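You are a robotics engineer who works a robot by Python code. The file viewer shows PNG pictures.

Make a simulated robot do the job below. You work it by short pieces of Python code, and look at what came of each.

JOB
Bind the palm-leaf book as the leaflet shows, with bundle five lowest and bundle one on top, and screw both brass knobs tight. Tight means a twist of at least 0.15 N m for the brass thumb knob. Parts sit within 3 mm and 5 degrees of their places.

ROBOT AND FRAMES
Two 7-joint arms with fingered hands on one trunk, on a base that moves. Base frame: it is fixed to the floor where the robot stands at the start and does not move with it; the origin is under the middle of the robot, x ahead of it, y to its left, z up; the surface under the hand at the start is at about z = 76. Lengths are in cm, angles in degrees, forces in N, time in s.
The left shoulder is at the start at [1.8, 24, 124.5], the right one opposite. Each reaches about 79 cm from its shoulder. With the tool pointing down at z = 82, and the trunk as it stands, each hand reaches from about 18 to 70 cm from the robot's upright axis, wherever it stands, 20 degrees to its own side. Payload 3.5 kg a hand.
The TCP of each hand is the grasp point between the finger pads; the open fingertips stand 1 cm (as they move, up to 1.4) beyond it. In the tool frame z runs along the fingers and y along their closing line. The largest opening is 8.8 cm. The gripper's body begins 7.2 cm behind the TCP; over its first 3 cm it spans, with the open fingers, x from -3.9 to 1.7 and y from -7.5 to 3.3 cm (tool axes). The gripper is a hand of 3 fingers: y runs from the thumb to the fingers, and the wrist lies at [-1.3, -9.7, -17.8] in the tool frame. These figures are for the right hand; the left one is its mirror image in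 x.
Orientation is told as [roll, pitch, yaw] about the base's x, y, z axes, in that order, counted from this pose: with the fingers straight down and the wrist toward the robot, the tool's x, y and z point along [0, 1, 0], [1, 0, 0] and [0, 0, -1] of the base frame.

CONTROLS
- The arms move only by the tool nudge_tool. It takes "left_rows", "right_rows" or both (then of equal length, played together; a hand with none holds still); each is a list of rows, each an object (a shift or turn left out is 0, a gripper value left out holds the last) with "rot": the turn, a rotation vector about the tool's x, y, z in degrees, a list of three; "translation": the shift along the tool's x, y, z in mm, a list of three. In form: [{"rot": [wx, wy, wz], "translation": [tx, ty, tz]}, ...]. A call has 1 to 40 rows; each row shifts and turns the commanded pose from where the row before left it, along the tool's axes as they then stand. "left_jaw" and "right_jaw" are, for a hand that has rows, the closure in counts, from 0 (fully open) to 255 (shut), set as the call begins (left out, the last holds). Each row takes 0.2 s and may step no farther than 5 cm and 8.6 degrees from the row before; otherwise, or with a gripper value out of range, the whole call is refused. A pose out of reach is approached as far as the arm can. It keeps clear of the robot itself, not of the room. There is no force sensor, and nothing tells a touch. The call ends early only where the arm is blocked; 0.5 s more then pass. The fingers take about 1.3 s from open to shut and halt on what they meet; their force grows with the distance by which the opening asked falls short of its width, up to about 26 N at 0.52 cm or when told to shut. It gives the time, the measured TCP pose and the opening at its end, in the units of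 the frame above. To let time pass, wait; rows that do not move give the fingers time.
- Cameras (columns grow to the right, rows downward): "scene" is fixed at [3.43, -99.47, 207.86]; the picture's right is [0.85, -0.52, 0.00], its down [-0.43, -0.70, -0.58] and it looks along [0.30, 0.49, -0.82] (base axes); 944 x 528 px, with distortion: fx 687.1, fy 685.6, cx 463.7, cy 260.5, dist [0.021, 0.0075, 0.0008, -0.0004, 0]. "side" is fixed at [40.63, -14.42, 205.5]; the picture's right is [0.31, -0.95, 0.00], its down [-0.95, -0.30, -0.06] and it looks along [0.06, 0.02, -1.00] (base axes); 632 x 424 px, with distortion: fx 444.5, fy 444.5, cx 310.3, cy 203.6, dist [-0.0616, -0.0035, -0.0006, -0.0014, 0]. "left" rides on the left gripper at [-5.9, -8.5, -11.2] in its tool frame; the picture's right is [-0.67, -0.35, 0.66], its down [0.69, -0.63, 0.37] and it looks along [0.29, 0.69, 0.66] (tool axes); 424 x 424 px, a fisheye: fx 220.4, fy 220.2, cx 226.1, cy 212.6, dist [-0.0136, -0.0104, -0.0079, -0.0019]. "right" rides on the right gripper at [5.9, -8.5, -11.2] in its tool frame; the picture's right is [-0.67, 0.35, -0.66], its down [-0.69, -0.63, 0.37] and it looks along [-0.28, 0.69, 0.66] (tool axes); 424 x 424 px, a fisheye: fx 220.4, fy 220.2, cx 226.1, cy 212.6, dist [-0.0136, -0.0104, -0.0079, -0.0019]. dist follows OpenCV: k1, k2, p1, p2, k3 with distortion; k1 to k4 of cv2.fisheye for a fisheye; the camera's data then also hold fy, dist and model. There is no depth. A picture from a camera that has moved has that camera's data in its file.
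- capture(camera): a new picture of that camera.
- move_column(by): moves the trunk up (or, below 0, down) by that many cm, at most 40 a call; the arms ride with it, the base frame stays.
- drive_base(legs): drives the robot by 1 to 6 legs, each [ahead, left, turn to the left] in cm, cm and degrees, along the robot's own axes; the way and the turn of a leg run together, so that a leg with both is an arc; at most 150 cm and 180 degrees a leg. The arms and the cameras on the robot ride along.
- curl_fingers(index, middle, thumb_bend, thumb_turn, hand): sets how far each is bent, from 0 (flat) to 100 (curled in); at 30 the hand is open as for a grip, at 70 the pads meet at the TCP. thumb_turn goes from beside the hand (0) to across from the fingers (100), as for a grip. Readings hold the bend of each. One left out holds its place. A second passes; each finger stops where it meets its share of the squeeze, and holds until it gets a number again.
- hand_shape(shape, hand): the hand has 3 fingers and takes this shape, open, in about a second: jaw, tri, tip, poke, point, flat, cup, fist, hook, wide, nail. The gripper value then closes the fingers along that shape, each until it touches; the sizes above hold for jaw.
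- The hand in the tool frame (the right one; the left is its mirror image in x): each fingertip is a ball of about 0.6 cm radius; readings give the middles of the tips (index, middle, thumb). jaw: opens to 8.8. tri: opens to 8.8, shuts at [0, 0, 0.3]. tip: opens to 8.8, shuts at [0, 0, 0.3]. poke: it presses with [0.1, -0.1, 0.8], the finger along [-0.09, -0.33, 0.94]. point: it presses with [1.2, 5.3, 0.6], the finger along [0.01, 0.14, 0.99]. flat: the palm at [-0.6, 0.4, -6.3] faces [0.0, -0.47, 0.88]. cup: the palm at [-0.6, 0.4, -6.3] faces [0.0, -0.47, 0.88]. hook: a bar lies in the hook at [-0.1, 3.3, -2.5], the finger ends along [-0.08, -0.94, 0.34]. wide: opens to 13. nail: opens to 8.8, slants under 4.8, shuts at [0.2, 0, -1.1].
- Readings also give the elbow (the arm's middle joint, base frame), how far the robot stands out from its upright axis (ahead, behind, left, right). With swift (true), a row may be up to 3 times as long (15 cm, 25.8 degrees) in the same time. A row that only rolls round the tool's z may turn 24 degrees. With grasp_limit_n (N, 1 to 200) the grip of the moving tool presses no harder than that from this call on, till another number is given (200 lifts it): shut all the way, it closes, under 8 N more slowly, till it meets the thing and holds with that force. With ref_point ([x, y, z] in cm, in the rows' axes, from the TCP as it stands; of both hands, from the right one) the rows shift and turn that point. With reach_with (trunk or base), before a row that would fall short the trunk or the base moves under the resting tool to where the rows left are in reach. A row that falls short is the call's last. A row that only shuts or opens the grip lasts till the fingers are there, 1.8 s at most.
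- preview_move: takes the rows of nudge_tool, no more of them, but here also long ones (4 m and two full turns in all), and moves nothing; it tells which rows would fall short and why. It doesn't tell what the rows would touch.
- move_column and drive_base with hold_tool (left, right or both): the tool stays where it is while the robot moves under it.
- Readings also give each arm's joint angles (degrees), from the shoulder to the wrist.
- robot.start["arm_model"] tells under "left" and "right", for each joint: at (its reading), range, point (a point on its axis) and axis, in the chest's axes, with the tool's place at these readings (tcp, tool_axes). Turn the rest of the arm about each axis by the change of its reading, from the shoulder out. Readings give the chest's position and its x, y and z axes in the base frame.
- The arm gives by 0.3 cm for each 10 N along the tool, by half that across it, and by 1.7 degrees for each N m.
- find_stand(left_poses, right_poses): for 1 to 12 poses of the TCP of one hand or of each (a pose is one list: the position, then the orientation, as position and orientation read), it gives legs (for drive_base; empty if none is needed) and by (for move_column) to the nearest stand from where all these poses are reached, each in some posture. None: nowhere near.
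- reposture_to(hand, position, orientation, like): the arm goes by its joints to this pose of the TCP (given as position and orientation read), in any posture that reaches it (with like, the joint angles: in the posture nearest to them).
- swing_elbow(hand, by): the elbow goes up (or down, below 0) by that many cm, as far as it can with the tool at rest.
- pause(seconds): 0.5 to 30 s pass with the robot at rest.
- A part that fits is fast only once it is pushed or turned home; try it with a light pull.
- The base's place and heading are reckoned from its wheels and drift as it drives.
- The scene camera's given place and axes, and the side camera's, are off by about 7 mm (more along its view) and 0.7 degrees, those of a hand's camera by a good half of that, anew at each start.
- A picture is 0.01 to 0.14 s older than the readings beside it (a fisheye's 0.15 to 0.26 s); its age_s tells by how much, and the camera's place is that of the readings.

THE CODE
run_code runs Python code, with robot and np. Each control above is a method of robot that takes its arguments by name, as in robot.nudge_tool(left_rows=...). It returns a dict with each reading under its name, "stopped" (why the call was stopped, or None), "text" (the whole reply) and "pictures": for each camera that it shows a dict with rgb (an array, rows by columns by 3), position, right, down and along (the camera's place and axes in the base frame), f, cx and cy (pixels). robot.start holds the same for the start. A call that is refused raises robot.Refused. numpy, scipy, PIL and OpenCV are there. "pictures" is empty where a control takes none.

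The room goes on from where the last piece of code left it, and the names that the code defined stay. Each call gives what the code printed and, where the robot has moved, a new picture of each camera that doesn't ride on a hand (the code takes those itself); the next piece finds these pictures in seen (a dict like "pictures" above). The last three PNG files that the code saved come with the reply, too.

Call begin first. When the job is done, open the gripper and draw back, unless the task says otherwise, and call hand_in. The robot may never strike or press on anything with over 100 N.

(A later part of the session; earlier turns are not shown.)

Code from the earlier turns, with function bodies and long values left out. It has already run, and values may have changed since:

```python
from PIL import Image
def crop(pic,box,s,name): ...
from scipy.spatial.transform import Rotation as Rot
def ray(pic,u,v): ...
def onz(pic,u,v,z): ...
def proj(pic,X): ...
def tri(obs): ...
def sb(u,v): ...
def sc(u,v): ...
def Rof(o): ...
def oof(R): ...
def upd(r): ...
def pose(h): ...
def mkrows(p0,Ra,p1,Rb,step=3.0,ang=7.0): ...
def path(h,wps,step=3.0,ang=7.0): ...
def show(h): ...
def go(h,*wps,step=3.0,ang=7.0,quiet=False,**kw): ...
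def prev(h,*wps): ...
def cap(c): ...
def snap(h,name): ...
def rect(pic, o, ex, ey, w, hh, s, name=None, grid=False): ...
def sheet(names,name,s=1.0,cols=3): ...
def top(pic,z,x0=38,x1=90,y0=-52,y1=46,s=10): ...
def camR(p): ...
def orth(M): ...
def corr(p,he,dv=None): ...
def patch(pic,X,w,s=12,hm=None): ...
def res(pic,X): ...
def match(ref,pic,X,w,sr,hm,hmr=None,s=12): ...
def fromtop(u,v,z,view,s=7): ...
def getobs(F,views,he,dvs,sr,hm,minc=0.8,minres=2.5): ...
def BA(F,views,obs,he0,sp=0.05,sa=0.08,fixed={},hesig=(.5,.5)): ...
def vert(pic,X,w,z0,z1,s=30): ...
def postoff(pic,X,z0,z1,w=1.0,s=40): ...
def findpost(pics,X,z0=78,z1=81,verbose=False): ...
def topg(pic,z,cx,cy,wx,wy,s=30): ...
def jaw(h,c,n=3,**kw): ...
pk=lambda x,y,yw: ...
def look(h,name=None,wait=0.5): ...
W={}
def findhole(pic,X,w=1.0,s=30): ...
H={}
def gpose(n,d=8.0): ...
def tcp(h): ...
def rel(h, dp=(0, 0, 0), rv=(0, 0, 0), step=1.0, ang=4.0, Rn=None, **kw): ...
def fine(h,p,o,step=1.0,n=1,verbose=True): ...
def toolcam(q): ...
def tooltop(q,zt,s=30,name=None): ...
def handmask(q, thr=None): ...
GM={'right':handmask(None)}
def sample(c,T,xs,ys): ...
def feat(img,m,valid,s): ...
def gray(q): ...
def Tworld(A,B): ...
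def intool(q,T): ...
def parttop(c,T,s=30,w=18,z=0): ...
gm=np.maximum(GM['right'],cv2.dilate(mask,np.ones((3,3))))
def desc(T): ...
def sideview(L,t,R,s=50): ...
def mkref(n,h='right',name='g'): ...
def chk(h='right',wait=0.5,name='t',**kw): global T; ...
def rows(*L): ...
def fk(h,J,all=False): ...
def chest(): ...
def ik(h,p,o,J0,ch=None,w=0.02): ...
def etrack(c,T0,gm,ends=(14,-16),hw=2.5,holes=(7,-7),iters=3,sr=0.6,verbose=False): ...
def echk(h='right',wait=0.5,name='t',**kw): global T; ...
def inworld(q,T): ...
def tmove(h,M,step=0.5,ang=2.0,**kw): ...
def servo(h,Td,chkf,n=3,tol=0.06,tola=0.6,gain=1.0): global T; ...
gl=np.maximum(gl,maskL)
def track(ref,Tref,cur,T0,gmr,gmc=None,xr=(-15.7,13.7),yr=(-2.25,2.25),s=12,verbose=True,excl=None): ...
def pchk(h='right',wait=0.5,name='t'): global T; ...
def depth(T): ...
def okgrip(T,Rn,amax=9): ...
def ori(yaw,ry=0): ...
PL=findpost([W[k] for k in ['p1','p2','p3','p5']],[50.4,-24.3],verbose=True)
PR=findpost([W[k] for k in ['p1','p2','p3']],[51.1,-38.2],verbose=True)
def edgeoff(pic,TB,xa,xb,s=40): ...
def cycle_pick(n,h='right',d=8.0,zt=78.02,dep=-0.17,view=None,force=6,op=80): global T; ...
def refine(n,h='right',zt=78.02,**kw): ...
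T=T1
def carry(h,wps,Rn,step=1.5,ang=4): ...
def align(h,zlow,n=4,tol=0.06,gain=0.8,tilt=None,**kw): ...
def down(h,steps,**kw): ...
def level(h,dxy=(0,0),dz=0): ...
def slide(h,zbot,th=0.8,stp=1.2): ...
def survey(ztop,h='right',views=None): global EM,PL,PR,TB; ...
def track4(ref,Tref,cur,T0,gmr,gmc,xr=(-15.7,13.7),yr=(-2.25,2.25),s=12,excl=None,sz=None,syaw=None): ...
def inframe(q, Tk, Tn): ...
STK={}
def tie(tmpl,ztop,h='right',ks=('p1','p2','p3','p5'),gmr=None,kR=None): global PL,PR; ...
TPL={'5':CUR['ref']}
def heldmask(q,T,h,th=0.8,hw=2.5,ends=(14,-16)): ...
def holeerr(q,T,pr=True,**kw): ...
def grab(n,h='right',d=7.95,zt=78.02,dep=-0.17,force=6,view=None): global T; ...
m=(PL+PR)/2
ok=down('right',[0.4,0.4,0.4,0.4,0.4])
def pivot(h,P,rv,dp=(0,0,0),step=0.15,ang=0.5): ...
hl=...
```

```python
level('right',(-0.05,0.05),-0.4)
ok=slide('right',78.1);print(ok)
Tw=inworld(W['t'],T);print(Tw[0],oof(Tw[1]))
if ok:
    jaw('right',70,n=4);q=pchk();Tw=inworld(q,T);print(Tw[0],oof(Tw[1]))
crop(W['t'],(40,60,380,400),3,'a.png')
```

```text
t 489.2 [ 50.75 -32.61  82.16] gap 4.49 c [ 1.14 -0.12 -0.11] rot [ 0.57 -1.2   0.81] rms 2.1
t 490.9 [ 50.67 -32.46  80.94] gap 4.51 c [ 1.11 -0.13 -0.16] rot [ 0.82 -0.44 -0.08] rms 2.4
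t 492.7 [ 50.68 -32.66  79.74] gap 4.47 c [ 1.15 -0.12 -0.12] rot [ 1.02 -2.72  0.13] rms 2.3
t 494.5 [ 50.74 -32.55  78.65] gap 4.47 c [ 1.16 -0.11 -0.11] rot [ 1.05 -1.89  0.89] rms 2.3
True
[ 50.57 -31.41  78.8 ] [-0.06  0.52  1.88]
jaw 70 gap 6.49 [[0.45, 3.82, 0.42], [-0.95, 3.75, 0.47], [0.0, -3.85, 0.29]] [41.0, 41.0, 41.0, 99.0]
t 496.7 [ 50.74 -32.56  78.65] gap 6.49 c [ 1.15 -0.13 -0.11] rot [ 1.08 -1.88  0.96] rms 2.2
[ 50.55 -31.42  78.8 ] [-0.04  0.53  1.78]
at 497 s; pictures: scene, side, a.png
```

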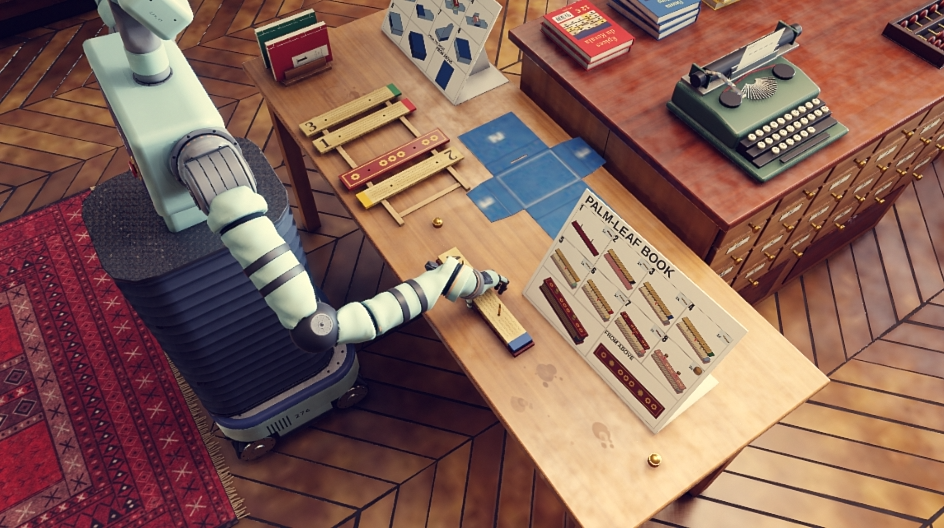

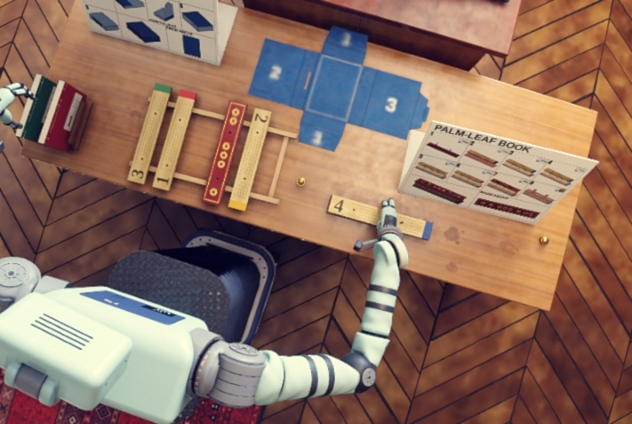

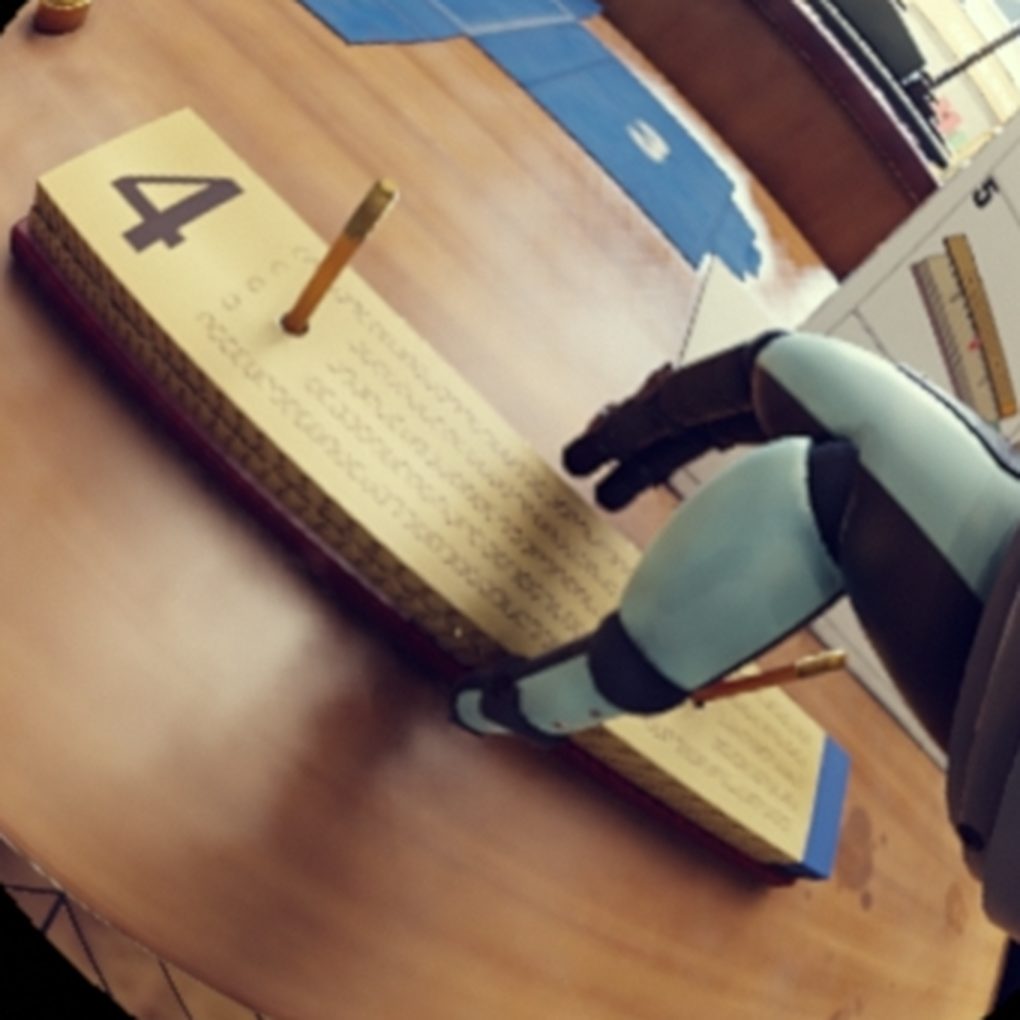

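```python
def resurvey(n,ztop,h='right'):
    m=(PL+PR)/2;yw=np.degrees(np.arctan2((PR-PL)[0],-(PR-PL)[1]))
    vs={'p3':([m[0]-0.7,m[1]-7.6,89],[0,0,0]),'p2':([m[0]+.3,m[1]+4.4,89],[0,0,40]),'p1':([m[0]+1.3,m[1]+13,88],[0,0,20]),'p5':([m[0]+0.05,m[1]-1.05,85],[0,0,yw])}
    for k,w in vs.items():
        go(h,w,quiet=True);look(h,k)
    Cs=tie(TPL[n],ztop,h)
    Image.fromarray(np.vstack([parttop(Cs[k],STK['T0']) for k in Cs])).save('a.png')
rel('right',[0,0,8],step=2);jaw('right',80,n=1)
resurvey('4',78.8)
go('right',([51,-26,88],[0,0,5]),([52,-5,89],[0,0,30]),([54,10,88],[0,0,50]))
r=upd(robot.drive_base(legs=[[0,16,0]]));print(r['robot x, y, heading']);show('right');show('left')
prev('right',([53.5,40,84],[0,0,93]),([53.5,40,77.8],[0,0,93]))
```

```text
jaw 80 gap 5.94 [[0.52, 3.57, 0.41], [-0.91, 3.56, 0.29], [0.02, -3.54, 0.39]] [43.0, 43.0, 44.0, 99.0]
p1 [ 0.05 -0.11  0.1  -1.07] 0.66
p2 [ 0.15  0.07  0.17 -0.91] 0.45
p3 [ 0.08  0.11 -0.23 -0.84] 0.50
p5 [ 0.11 -0.17 -0.08 -0.94] 0.46
[ 50.15 -24.39] res [ 0.   -0.02  0.01  0.  ] w [np.float64(0.425), np.float64(0.4), np.float64(0.4), np.float64(0.425)]
[ 51.17 -38.6 ] res [ 0.02 -0.05  0.04] w [np.float64(0.425), np.float64(0.425), np.float64(0.425)]
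posts in top part [ 6.98 -0.07  0.  ] [-7.25  0.3   0.  ]
right t 510.4 [54.32, 9.9, 87.97] [0.1, 0.0, 49.7] gap 6.1 J [43.6, 31.2, -40.9, 100.9, 69.4, -80.7, 29.2] elb [30.99, -20.29, 100.26]
[5.72, 30.73, -0.3]
right t 512.3 [54.41, 25.9, 87.98] [0.0, 0.1, 49.7] gap 6.1 J [43.6, 31.2, -40.9, 100.8, 69.4, -80.8, 29.2] elb [31.04, -4.5, 100.32]
left t 512.3 [46.62, 73.15, 107.64] [-0.1, 0.1, 0.4] gap 5.92 J [46.8, 120.8, -48.6, 123.6, 103.0, -46.1, 45.6] elb [10.15, 81.58, 133.49]
every row is in reach
right fingertips at the last pose, as now bent (base frame): [[52.8, 43.5, 77.5], [54.2, 43.6, 77.6], [53.7, 36.2, 77.6]]
at 512 s; pictures: scene, side, a.png
```

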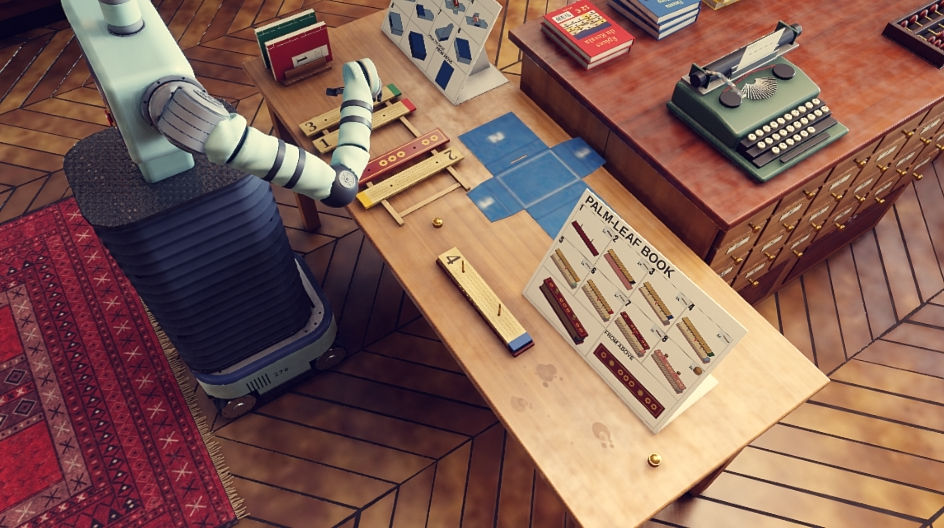

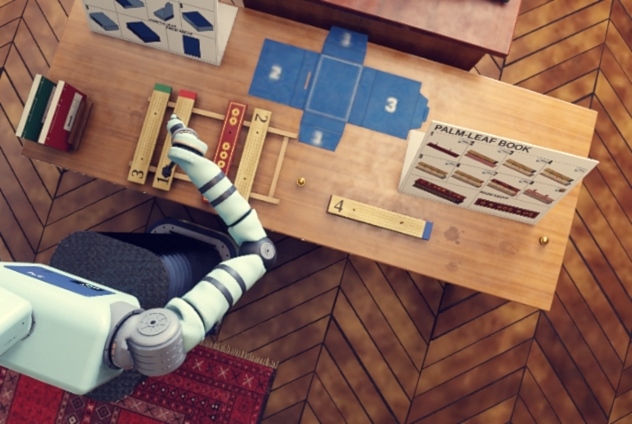

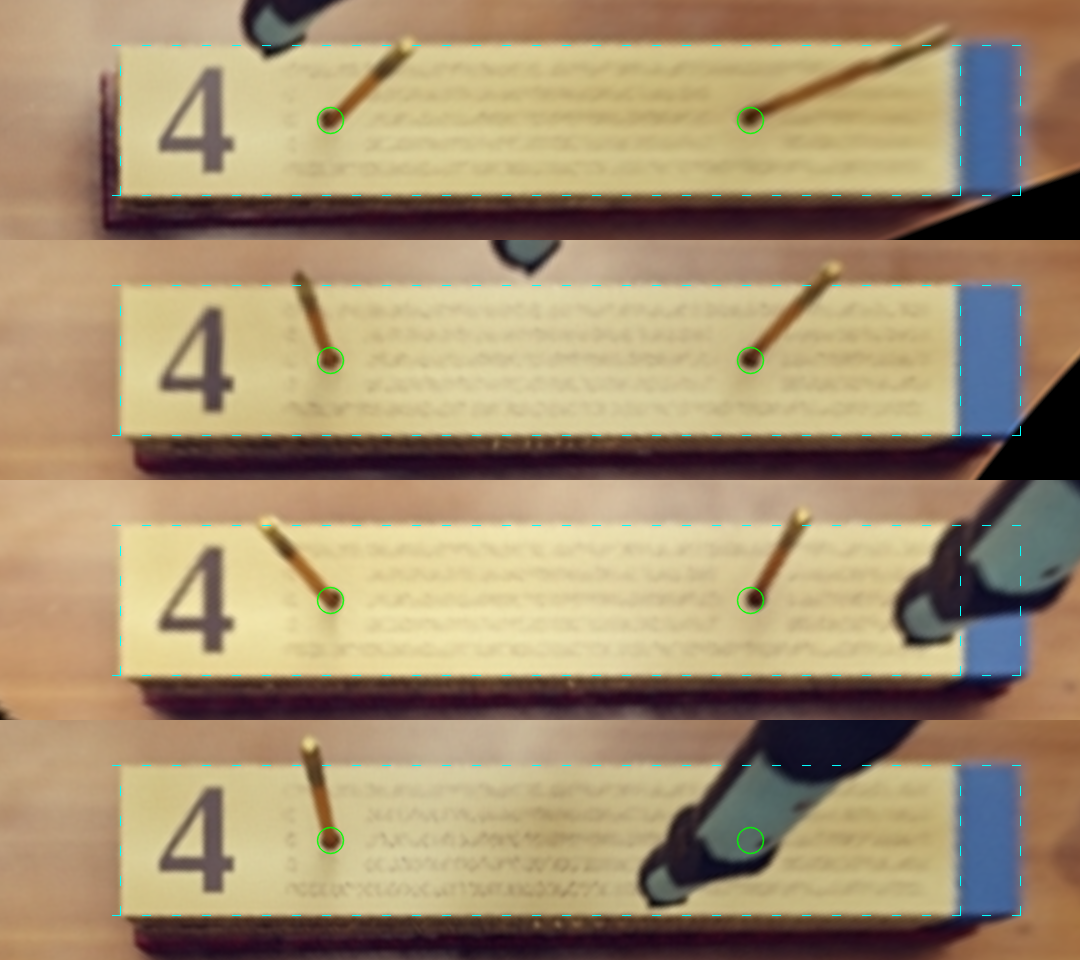

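```python
def tie(tmpl,ztop,h='right',ks=('p1','p2','p3','p5'),gmr=None):
    global PL,PR
    gmr=gm if gmr is None else gmr
    T0=Tworld(np.array([*PL,ztop]),np.array([*PR,ztop]));Cs={};Ts=[]
    for k in ks:
        Tk,x,e=track4(*tmpl,W[k],T0,gmr,GM[h]);Tk,x2,e=track4(*tmpl,W[k],Tk,gmr,GM[h]);print(k,x+x2,'%.2f'%e);Ts.append((Tk,x+x2))
    xm=np.mean([t[1] for t in Ts],0);xm[2]=0
    T0=(T0[0]+xm[:3],Rot.from_rotvec([0,0,np.radians(xm[3])]).as_matrix()@T0[1])
    for k,t in zip(ks,Ts):Cs[k]=inframe(W[k],t[0],T0)
    z0=ztop+0.6;z1=max(81.4,z0+0.6)
    kL,kR=(ks,ks[:-1]) if h=='right' else (ks[:-1],ks)
    x=np.zeros(3) # along, left post across, right post across
    for it in range(3):
        a=np.array([7+x[0],x[1],0]);b=np.array([-7+x[0],x[2],0]);A=[];B=[]
        for P_,kk,j in ((a,kL,1),(b,kR,2)):
            for k in kk:
                ex,o,w=postoff(Cs[k],T0[0]+T0[1]@P_,z0,z1);row=np.zeros(3);row[0]=ex@T0[1][:2,0];row[j]=ex@T0[1][:2,1];A.append(row);B.append(o)
        A=np.array(A);B=np.array(B);dx=np.linalg.lstsq(np.vstack([A,np.eye(3)*0.15]),np.concatenate([B,-x*0.15]),rcond=None)[0];x=x+dx
    a=np.array([7+x[0],x[1],0]);b=np.array([-7+x[0],x[2],0]);print('posts in top part',a,b,'res',B-A@dx)
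    PL=(T0[0]+T0[1]@a)[:2];PR=(T0[0]+T0[1]@b)[:2];print(PL,PR)
    STK.update(tmpl=(Cs[ks[-1]],T0),T0=T0,a=a,b=b,z=ztop,h=h)
    return Cs
Cs=tie(TPL['4'],78.8)
H['3']=(np.array([45.75,39.3,78.02]),np.array([59.75,40.1,78.02]))
c,yw=grab('3',d=8.0,view=([53.5,37,87],[0,0,50]))
```

```text
p1 [ 0.05 -0.11  0.1  -1.07] 0.66
p2 [ 0.15  0.07  0.17 -0.91] 0.45
p3 [ 0.08  0.11 -0.23 -0.84] 0.50
p5 [ 0.11 -0.17 -0.08 -0.94] 0.46
posts in top part [ 6.95 -0.08  0.  ] [-7.05  0.13  0.  ] res [-0.02 -0.04 -0.   -0.02 -0.06 -0.02  0.13]
[ 50.34 -24.44] [ 50.97 -38.43]
right t 513.7 [53.27, 36.94, 87.11] [0.0, 0.1, 49.7] gap 6.1 J [49.9, 15.6, -47.8, 90.7, 59.2, -81.3, 37.5] elb [33.43, 4.21, 99.71]
holes [45.69 39.07 78.02] [59.61 39.81 78.02] 13.945703608238796 moved [-0.06 -0.23  0.  ]
right t 516.7 [53.87, 39.58, 79.81] [0.1, 0.0, 93.0] gap 6.1 J [56.3, 6.3, -47.8, 55.8, 91.2, -72.7, -33.4] elb [35.07, 10.19, 101.63]
fine [53.84 39.54 79.33] [ 0.02 -0.07 92.99] err [0.19 0.05 0.01] read [53.84, 39.57, 79.54] [0.1, 0.0, 93.0]
track d [-0.05 -0.05 -0.02  0.35  0.03  0.03] rms 0.8717599511146545 sig 3.8871398
centre [ 1.14 -0.11  1.3 ] rot [ 0.43  0.03 -0.03] holes [ 8.14 -0.11  1.3 ] [-5.86 -0.1   1.31]
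t 519.1 [53.69 39.51 77.89] gap 6.1 c [ 0.94  0.03 -0.11] rot [-0.14 -0.03  0.3 ] rms 0.4
t 520.1 [53.74 39.53 77.93] gap 6.1 c [ 1.05 -0.02 -0.15] rot [-0.06 -0.01  0.27] rms 0.4
jaw 255 gap 4.53 [[0.46, 2.68, 0.32], [-0.91, 2.83, 0.34], [-0.06, -3.19, 0.19]] [50.0, 50.0, 49.0, 100.0]
t 522.9 [53.74 39.53 77.9 ] gap 4.53 c [ 1.05 -0.15 -0.19] rot [-0.15  0.09  0.44] rms 0.5
t 524.7 [53.6  39.49 79.39] gap 4.53 c [ 1.04 -0.15 -0.21] rot [-0.2   1.    0.46] rms 0.5
at 525 s; pictures: scene, side
```

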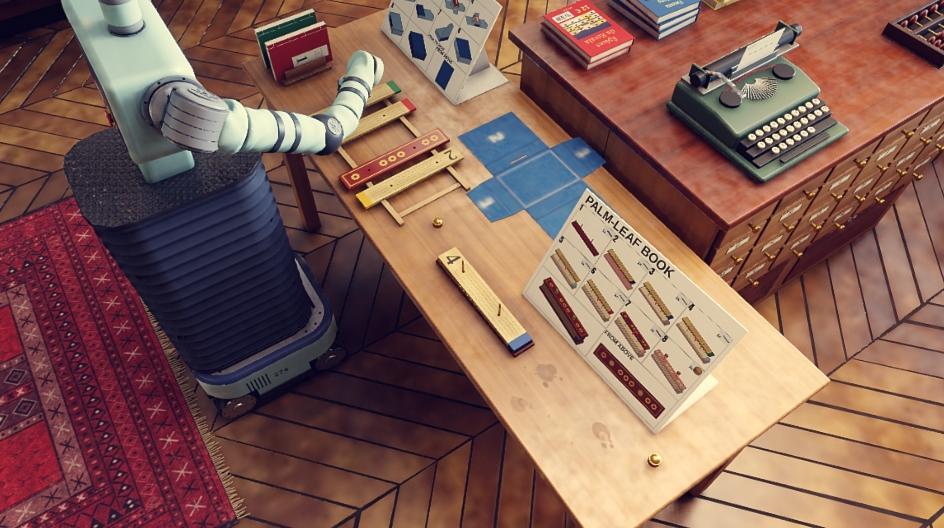

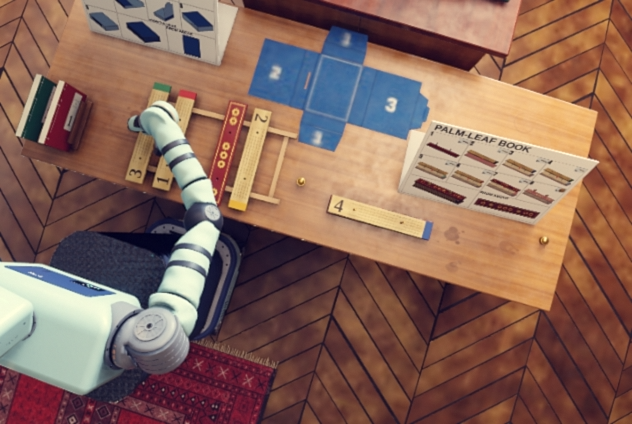

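```python
Cs=tie(TPL['4'],78.8,ks=('p1','p2','p5'))
ok=carry('right',[([53.5,39,81.5],[0,0,92]),([53,26,81.5],[0,0,55])],np.eye(3))
if ok:
    r=upd(robot.drive_base(legs=[[0,-18,0]]));print(r['robot x, y, heading']);pchk()
    m=(PL+PR)/2
    ok=carry('right',[([52,-5,85],[0,0,25]),([51,-20,86],[0,0,5]),([m[0]+0.15,m[1]-1.05,85.5],[0,0,2.6])],np.eye(3))
if ok: holeerr(W['t'],T)
crop(W['t'],(0,0,424,424),2.3,'a.png')
```

```text
p1 [-0.07 -0.04  0.1  -0.97] 0.66
p2 [ 0.03  0.13  0.17 -0.8 ] 0.45
p5 [-0.01 -0.1  -0.08 -0.83] 0.46
posts in top part [ 6.98 -0.07  0.  ] [-7.02  0.16  0.  ] res [-0.   -0.01  0.   -0.02  0.02]
[ 50.36 -24.46] [ 51.   -38.45]
t 526.1 [53.52 38.86 81.42] gap 4.52 c [ 1.07 -0.15 -0.18] rot [-0.69  0.96  0.97] rms 0.5
t 529.0 [53.   25.96 81.6 ] gap 4.53 c [ 1.07 -0.14 -0.17] rot [-0.69  0.99  1.02] rms 1.2
right t 529.0 [53.04, 26.1, 81.52] [0.2, -0.1, 54.5] gap 4.53 J [38.6, 29.4, -44.2, 95.0, 65.4, -70.2, 16.4] elb [29.15, -3.93, 98.21]
[5.38, 12.76, -0.2]
t 531.6 [52.98  7.76 81.61] gap 4.52 c [ 1.05 -0.14 -0.19] rot [-0.05  0.95  0.61] rms 1.2
t 534.4 [51.87 -5.22 85.07] gap 4.52 c [ 1.06 -0.14 -0.19] rot [0.09 0.86 0.72] rms 1.6
t 537.4 [ 51.07 -19.84  86.11] gap 4.52 c [ 1.07 -0.13 -0.18] rot [0.11 0.69 0.81] rms 1.9
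t 540.8 [ 51.03 -32.61  85.2 ] gap 4.52 c [ 1.08 -0.13 -0.18] rot [0.09 0.71 0.83] rms 2.1
right t 540.8 [51.07, -32.68, 85.24] [0.2, 0.2, 2.7] gap 4.52 J [5.7, 66.0, -9.6, 99.4, 71.5, -57.7, 30.1] elb [13.05, -38.68, 106.71]
   eL [ 0.37 -0.04] eR [ 0.25 -0.04] z 84.67 84.44 stack d [-0.14 -0.03  0.03] dyaw -0.16 e 0.51
at 541 s; pictures: scene, side, a.png
```

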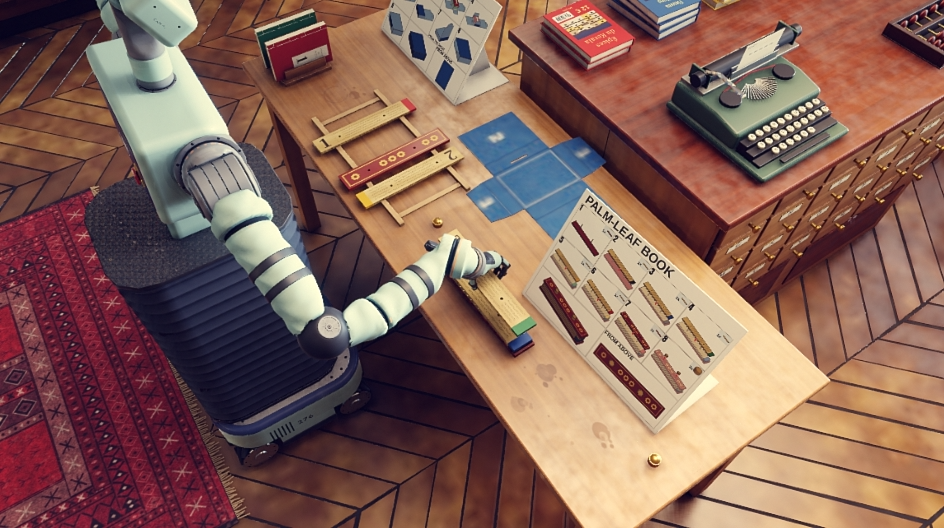

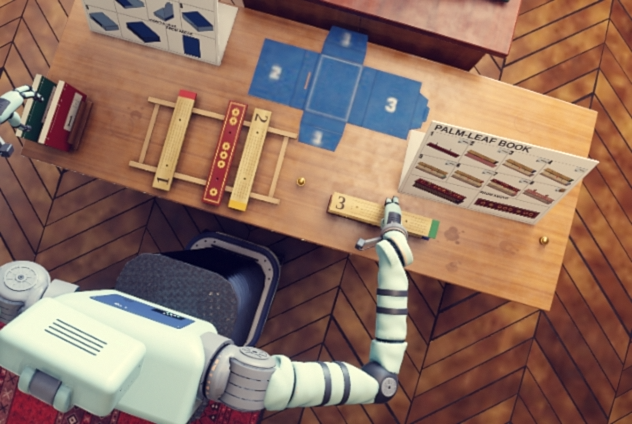

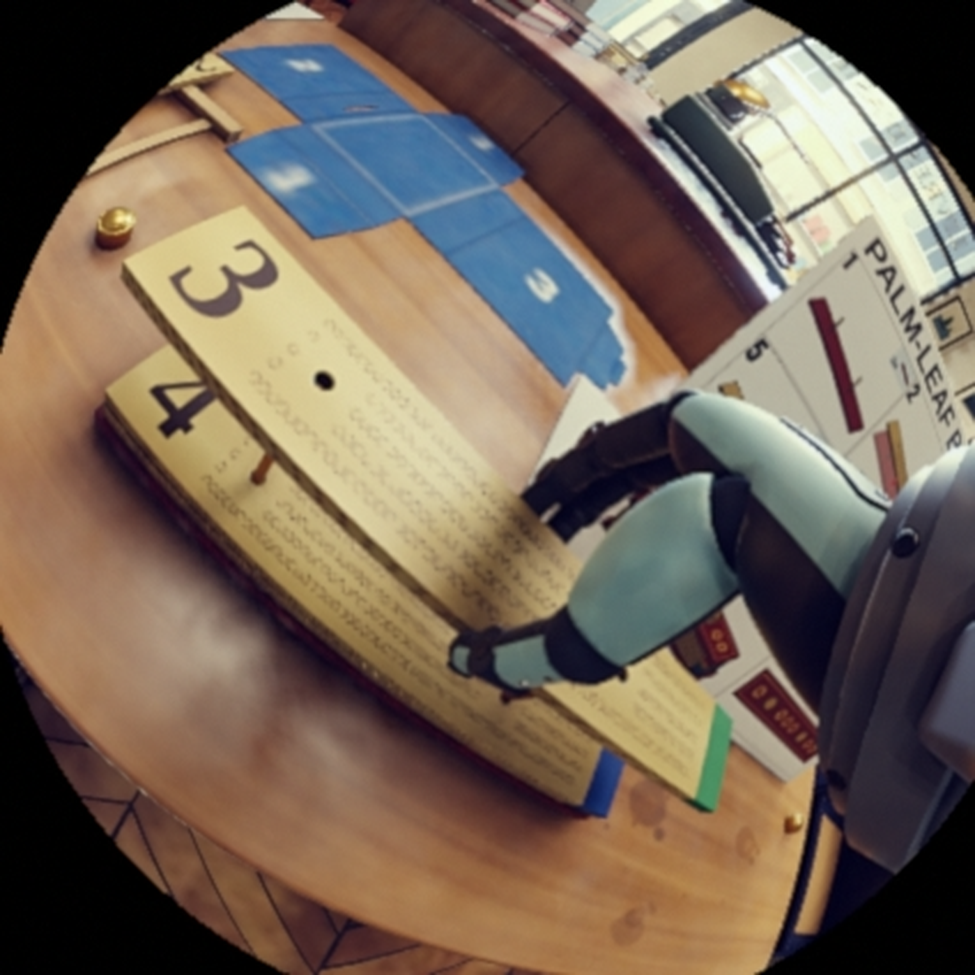

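```python
STK['b'][1]=0.13
ok=align('right',83.95,tilt=1.0,tol=0.07);print(ok)
if ok: ok=down('right',[0.4,0.4,0.4,0.4,0.4])
crop(W['t'],(40,60,380,400),3,'a.png')
```

```text
eL [ 0.37 -0.04] eR [ 0.27 -0.04] z 84.67 84.44 stack d [-0.14 -0.03  0.03] dyaw -0.16 e 0.51
t 542.2 [ 50.62 -32.7   84.79] gap 4.52 c [ 1.08 -0.13 -0.18] rot [0.11 0.69 0.84] rms 2.1
   eL [-0.06  0.  ] eR [-0.13 -0.  ] z 83.97 84.17 stack d [-0.14 -0.18  0.07] dyaw 0.04 e 0.57
t 542.9 [ 50.62 -32.69  84.8 ] gap 4.52 c [ 1.08 -0.13 -0.18] rot [0.11 0.69 0.84] rms 2.1
   eL [-0.06  0.01] eR [-0.13  0.01] z 83.97 84.18 stack d [-0.14 -0.19  0.07] dyaw 0.04 e 0.55
t 544.1 [ 50.88 -32.5   84.83] gap 4.52 c [ 1.08 -0.13 -0.18] rot [0.11 0.69 0.84] rms 2.1
   eL [0.01 0.03] eR [0.1  0.03] z 83.99 84.17 stack d [-0.03 -0.02  0.1 ] dyaw -0.10 e 0.54
t 545.1 [ 50.72 -32.67  84.64] gap 4.52 c [ 1.08 -0.13 -0.18] rot [0.11 0.69 0.84] rms 2.1
   eL [-0.03  0.02] eR [0.03 0.02] z 83.88 84.09 stack d [-0.15 -0.17  0.  ] dyaw -0.10 e 0.58
True
t 546.3 [ 50.62 -32.56  84.17] gap 4.52 c [ 1.08 -0.13 -0.18] rot [0.11 0.69 0.84] rms 2.1
   eL [-0.01  0.1 ] eR [0.04 0.11] z 83.55 83.78 stack d [-0.25 -0.16 -0.15] dyaw -0.02 e 0.64
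t 547.5 [ 50.76 -32.66  84.05] gap 4.52 c [ 1.08 -0.13 -0.18] rot [0.12 0.69 0.83] rms 2.1
   eL [0.03 0.03] eR [0.13 0.03] z 83.17 83.38 stack d [-0.18 -0.18  0.12] dyaw -0.12 e 0.75
t 548.7 [ 50.86 -32.67  83.51] gap 4.54 c [ 1.08 -0.13 -0.17] rot [0.15 0.66 0.84] rms 2.2
   eL [-0.02 -0.04] eR [ 0.23 -0.03] z 82.77 83.0 stack d [-0.11 -0.12 -0.03] dyaw -0.87 e 0.80
t 549.9 [ 50.75 -32.76  83.06] gap 4.54 c [ 1.1  -0.14 -0.15] rot [-0.23 -0.16  1.23] rms 2.1
   eL [ 0.15 -0.12] eR [ 0.23 -0.12] z 82.29 82.68 stack d [-0.31 -0.11 -0.1 ] dyaw -0.88 e 0.88
t 551.2 [ 50.7  -32.61  82.66] gap 4.54 c [ 1.09 -0.14 -0.14] rot [-0.25 -0.6   0.91] rms 2.1
   eL [0.05 0.06] eR [0.16 0.07] z 81.87 82.39 stack d [-0.27 -0.16 -0.16] dyaw -0.83 e 0.96
at 551 s; pictures: scene, side, a.png
```

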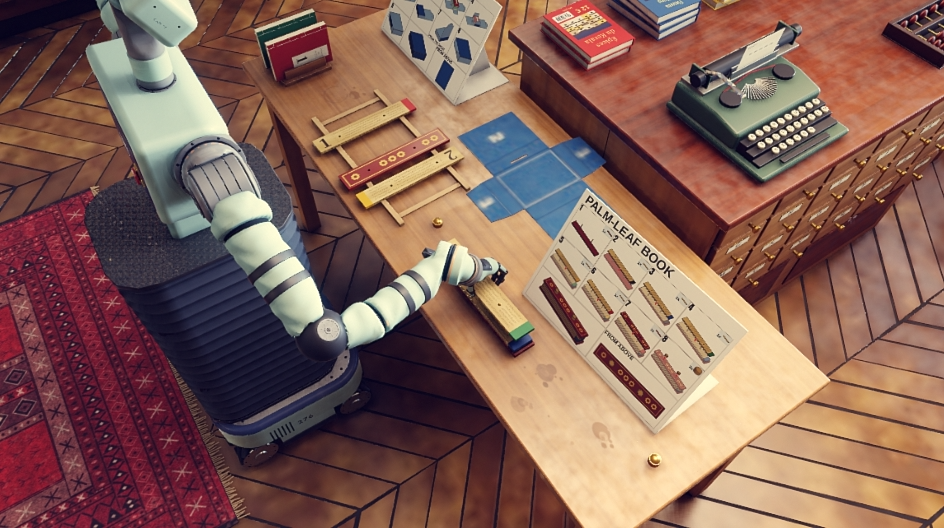

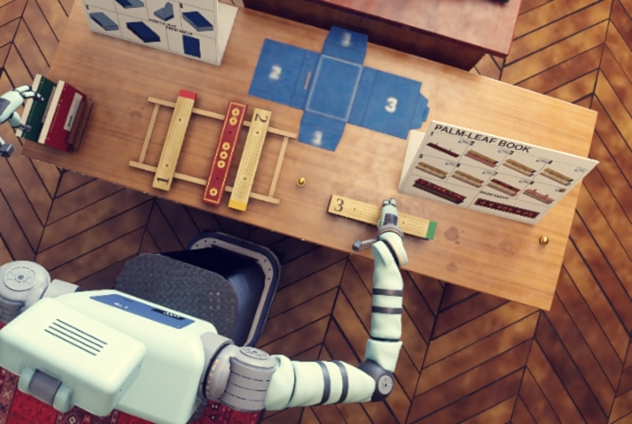

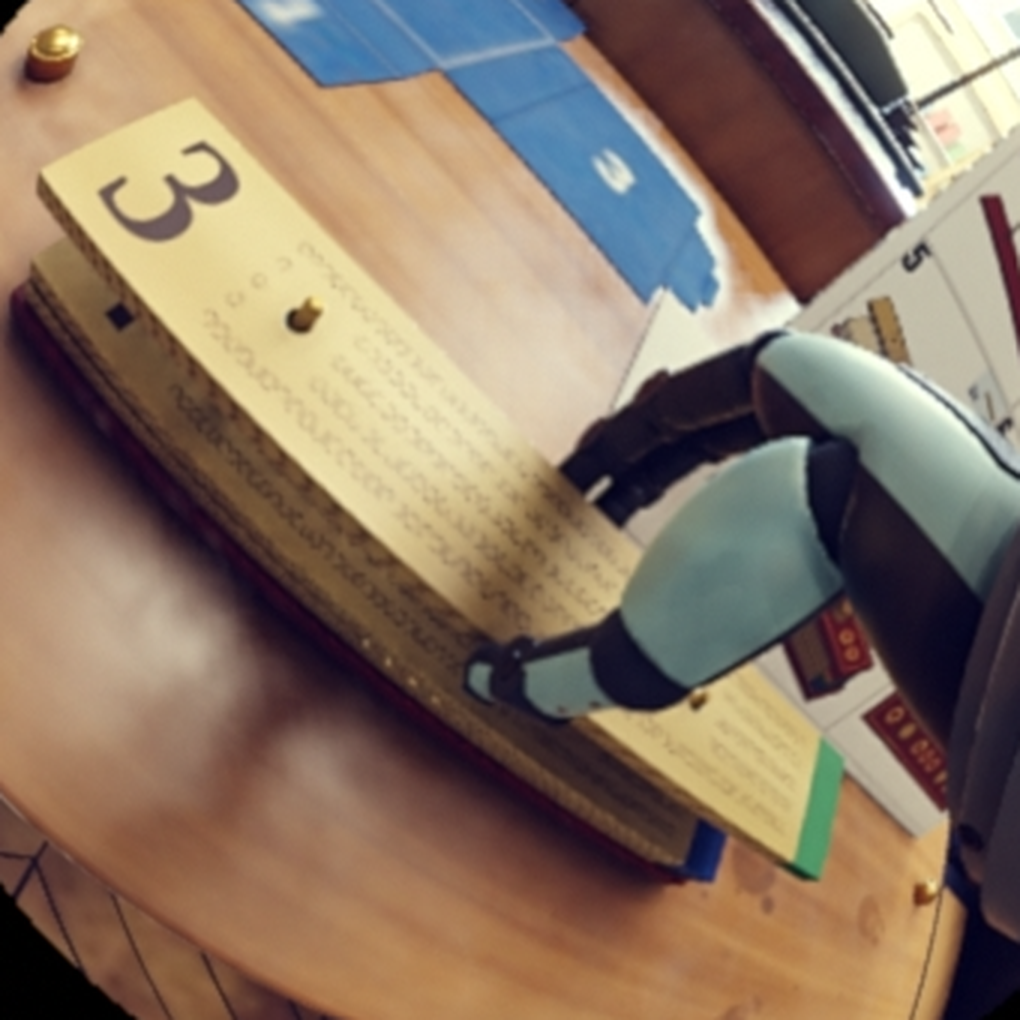

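```python
PL=PL+[-0.17,-0.14];PR=PR+[-0.17,-0.14]
level('right',(-0.03,0),-0.4)
ok=slide('right',78.9);print(ok)
Tw=inworld(W['t'],T);print(Tw[0],oof(Tw[1]))
if ok:
    jaw('right',70,n=4);q=pchk();Tw=inworld(q,T);print(Tw[0],oof(Tw[1]))
crop(W['t'],(40,60,380,400),3,'a.png')
```

```text
t 552.7 [ 50.72 -32.55  82.32] gap 4.54 c [ 1.09 -0.14 -0.14] rot [-0.23 -0.41  0.87] rms 2.1
t 554.5 [ 50.54 -32.63  81.13] gap 4.53 c [ 1.1  -0.14 -0.14] rot [-0.35 -0.61  0.96] rms 2.5
t 556.2 [ 50.71 -32.64  79.87] gap 4.53 c [ 1.09 -0.15 -0.14] rot [-0.12 -0.57  0.99] rms 2.6
t 557.4 [ 50.7  -32.59  79.72] gap 4.53 c [ 1.09 -0.14 -0.14] rot [-0.06 -0.54  0.99] rms 2.5
True
[ 50.5  -31.5   79.87] [-0.    0.12  2.14]
jaw 70 gap 6.32 [[0.45, 3.81, 0.29], [-0.89, 3.59, 0.29], [0.06, -3.83, 0.31]] [41.0, 41.0, 41.0, 99.0]
t 559.7 [ 50.7  -32.72  79.59] gap 6.32 c [ 1.06 -0.15 -0.05] rot [ 0.24 -0.66  0.64] rms 2.4
[ 50.5  -31.67  79.65] [-0.16  0.47  2.47]
at 560 s; pictures: scene, side, a.png
```

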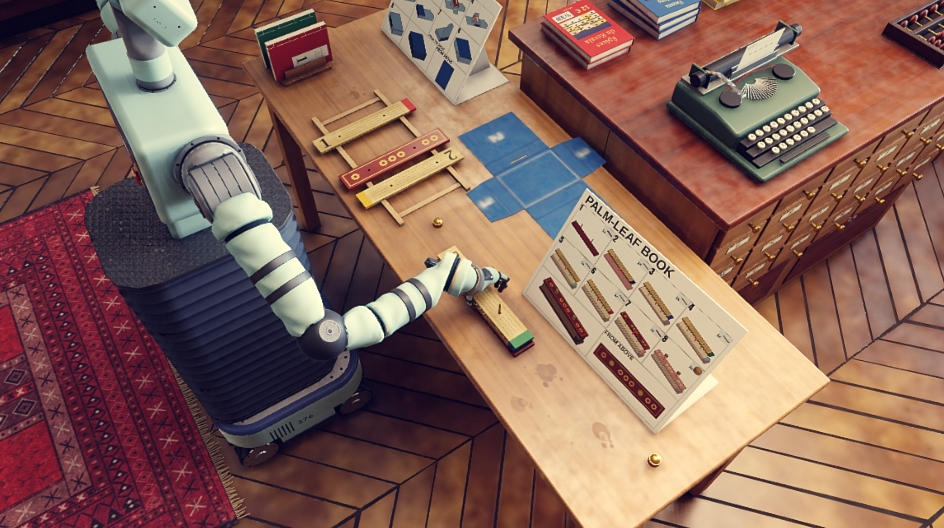

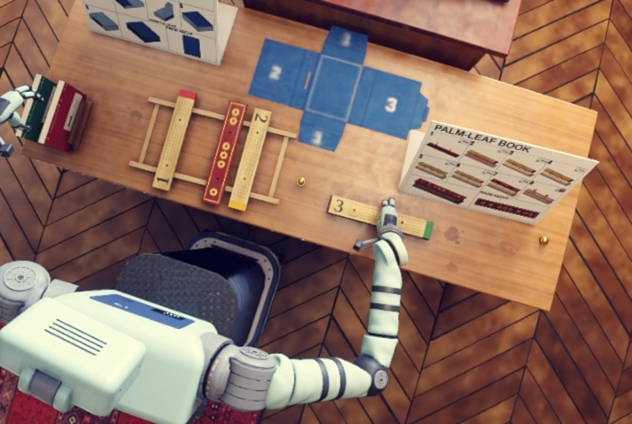

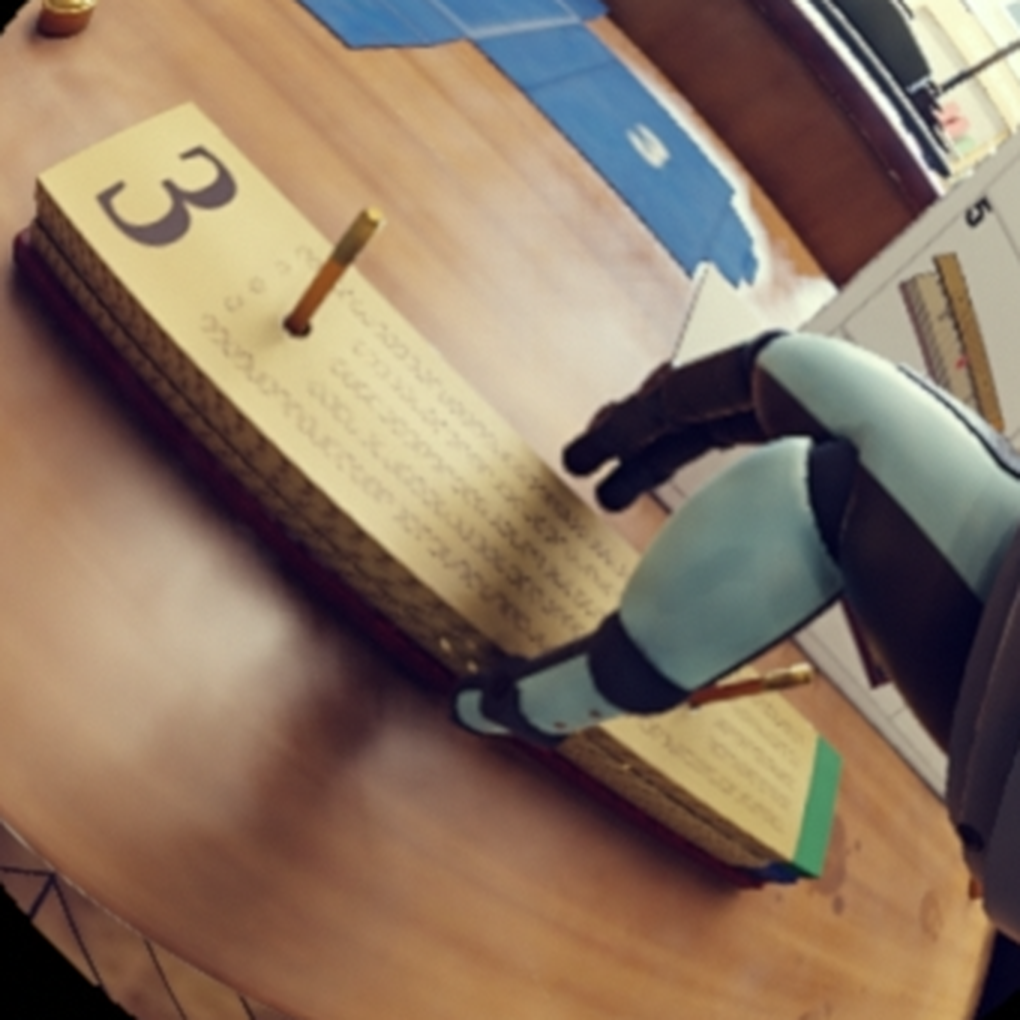

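```python
rel('right',[0,0,8],step=2);jaw('right',80,n=1)
go('right',([48,-30,96],[0,0,0]),([45,-28,104],[0,0,0]))
r=upd(robot.drive_base(legs=[[0,-39,0]]));print(r['robot x, y, heading']);show('right');show('left')
J,e,el=ik('left',[52,-6,96],[0,0,-10],[25,25,-10,105,55,-95,45]);print(J,e,el)
r=upd(robot.reposture_to(hand='left',position=[52,-6,96],orientation=[0,0,-10],like=[float(j) for j in J]));show('left')
jaw('left',80,n=1)
m=(PL+PR)/2
vsL={'p3':([m[0]-0.7,m[1]+7,89],[0,0,3]),'p2':([m[0]+.3,m[1]-4.4,89],[0,0,-35]),'p1':([m[0]-1,m[1]-12,88],[0,0,-15]),'p5':([m[0]+0.05,m[1]-1.1,85],[0,0,2.5])}
prev('left',*vsL.values(),([m[0],m[1]-1.1,80],[0,0,2.5]),([m[0],m[1]-1.1,88],[0,0,2.5]),([55.3,9,87],[0,0,-50]),([55.3,9,77.8],[0,0,-87]))
```

```text
jaw 80 gap 5.93 [[0.49, 3.6, 0.26], [-0.87, 3.6, 0.34], [0.01, -3.5, 0.27]] [43.0, 42.0, 43.0, 99.0]
right t 563.8 [44.9, -28.23, 104.15] [0.4, 0.2, 0.2] gap 5.98 J [-13.3, 88.2, 23.3, 125.4, 93.5, -74.7, 55.6] elb [9.34, -41.79, 119.42]
[4.99, -26.85, -0.7]
right t 566.4 [44.4, -67.58, 104.22] [0.1, 0.1, -0.3] gap 5.98 J [-13.3, 88.2, 23.2, 125.4, 93.5, -74.7, 55.6] elb [8.51, -81.26, 119.46]
left t 566.4 [46.75, 15.31, 107.77] [0.0, 0.1, -0.2] gap 5.92 J [46.6, 120.2, -48.6, 123.5, 102.4, -46.3, 46.0] elb [10.49, 24.0, 133.44]
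[  27.   31.  -10.  123.   69. -121.   66.] 0.0 [24. 11. 97.]
left t 569.6 [52.02, -6.07, 96.11] [-0.1, 0.1, -9.9] gap 5.92 J [27.3, 33.3, -11.2, 123.8, 70.2, -119.7, 67.0] elb [24.56, 11.85, 97.2]
jaw 80 gap 6.12 [[-0.43, 3.7, 0.32], [0.9, 3.56, 0.28], [0.03, -3.68, 0.28]] [43.0, 43.0, 42.0, 99.0]
every row is in reach
left fingertips at the last pose, as now bent (base frame): [[55.0, 5.5, 77.4], [56.4, 5.5, 77.4], [55.2, 12.8, 77.4]]
at 570 s; pictures: scene, side
```

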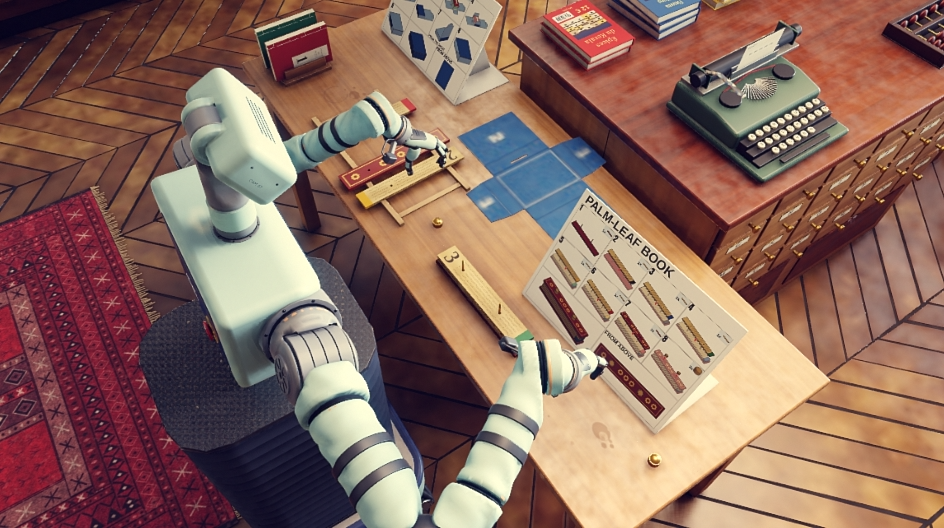

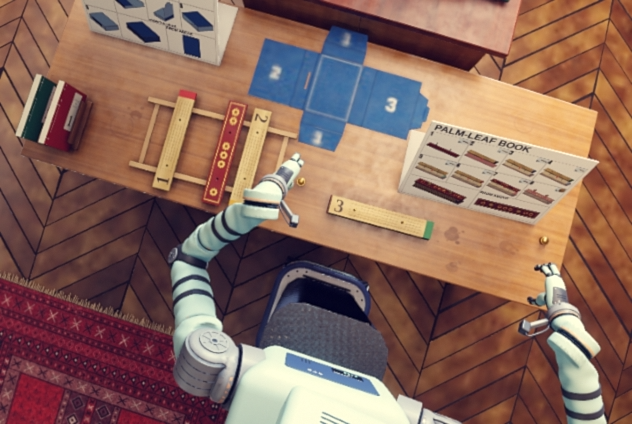

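```python
for k,w in vsL.items():
    go('left',w);look('left',k)
T0=Tworld(np.array([*PL,79.62]),np.array([*PR,79.62]))
Image.fromarray(np.vstack([parttop(W[k],T0) for k in ['p1','p2','p3','p5']])).save('a.png')
im=np.asarray(W['p5']['rgb']).copy();im[gl>0]=(im[gl>0]*0.7).astype(np.uint8);Image.fromarray(im).resize((848,848)).save('b.png')
```

```text
left t 571.9 [49.71, -24.57, 88.78] [0.1, -0.2, 2.8] gap 6.14 J [34.4, 11.2, -41.6, 110.8, 42.4, -126.3, 98.8] elb [27.08, -0.86, 94.18]
left t 574.1 [50.95, -36.07, 89.19] [-0.1, 0.0, -34.7] gap 6.14 J [50.6, 10.7, -50.6, 95.3, 50.9, -94.5, 64.6] elb [33.25, -3.67, 99.79]
left t 575.7 [49.43, -43.41, 87.84] [0.0, 0.0, -15.2] gap 6.14 J [57.5, -3.9, -58.4, 79.6, 43.0, -103.1, 94.4] elb [33.35, -12.14, 101.48]
left t 577.5 [50.61, -32.47, 85.11] [0.3, -0.1, 2.5] gap 6.14 J [48.7, 8.5, -57.9, 93.1, 44.3, -115.7, 112.0] elb [32.18, -4.79, 98.3]
at 578 s; pictures: scene, side, a.png, b.png
```

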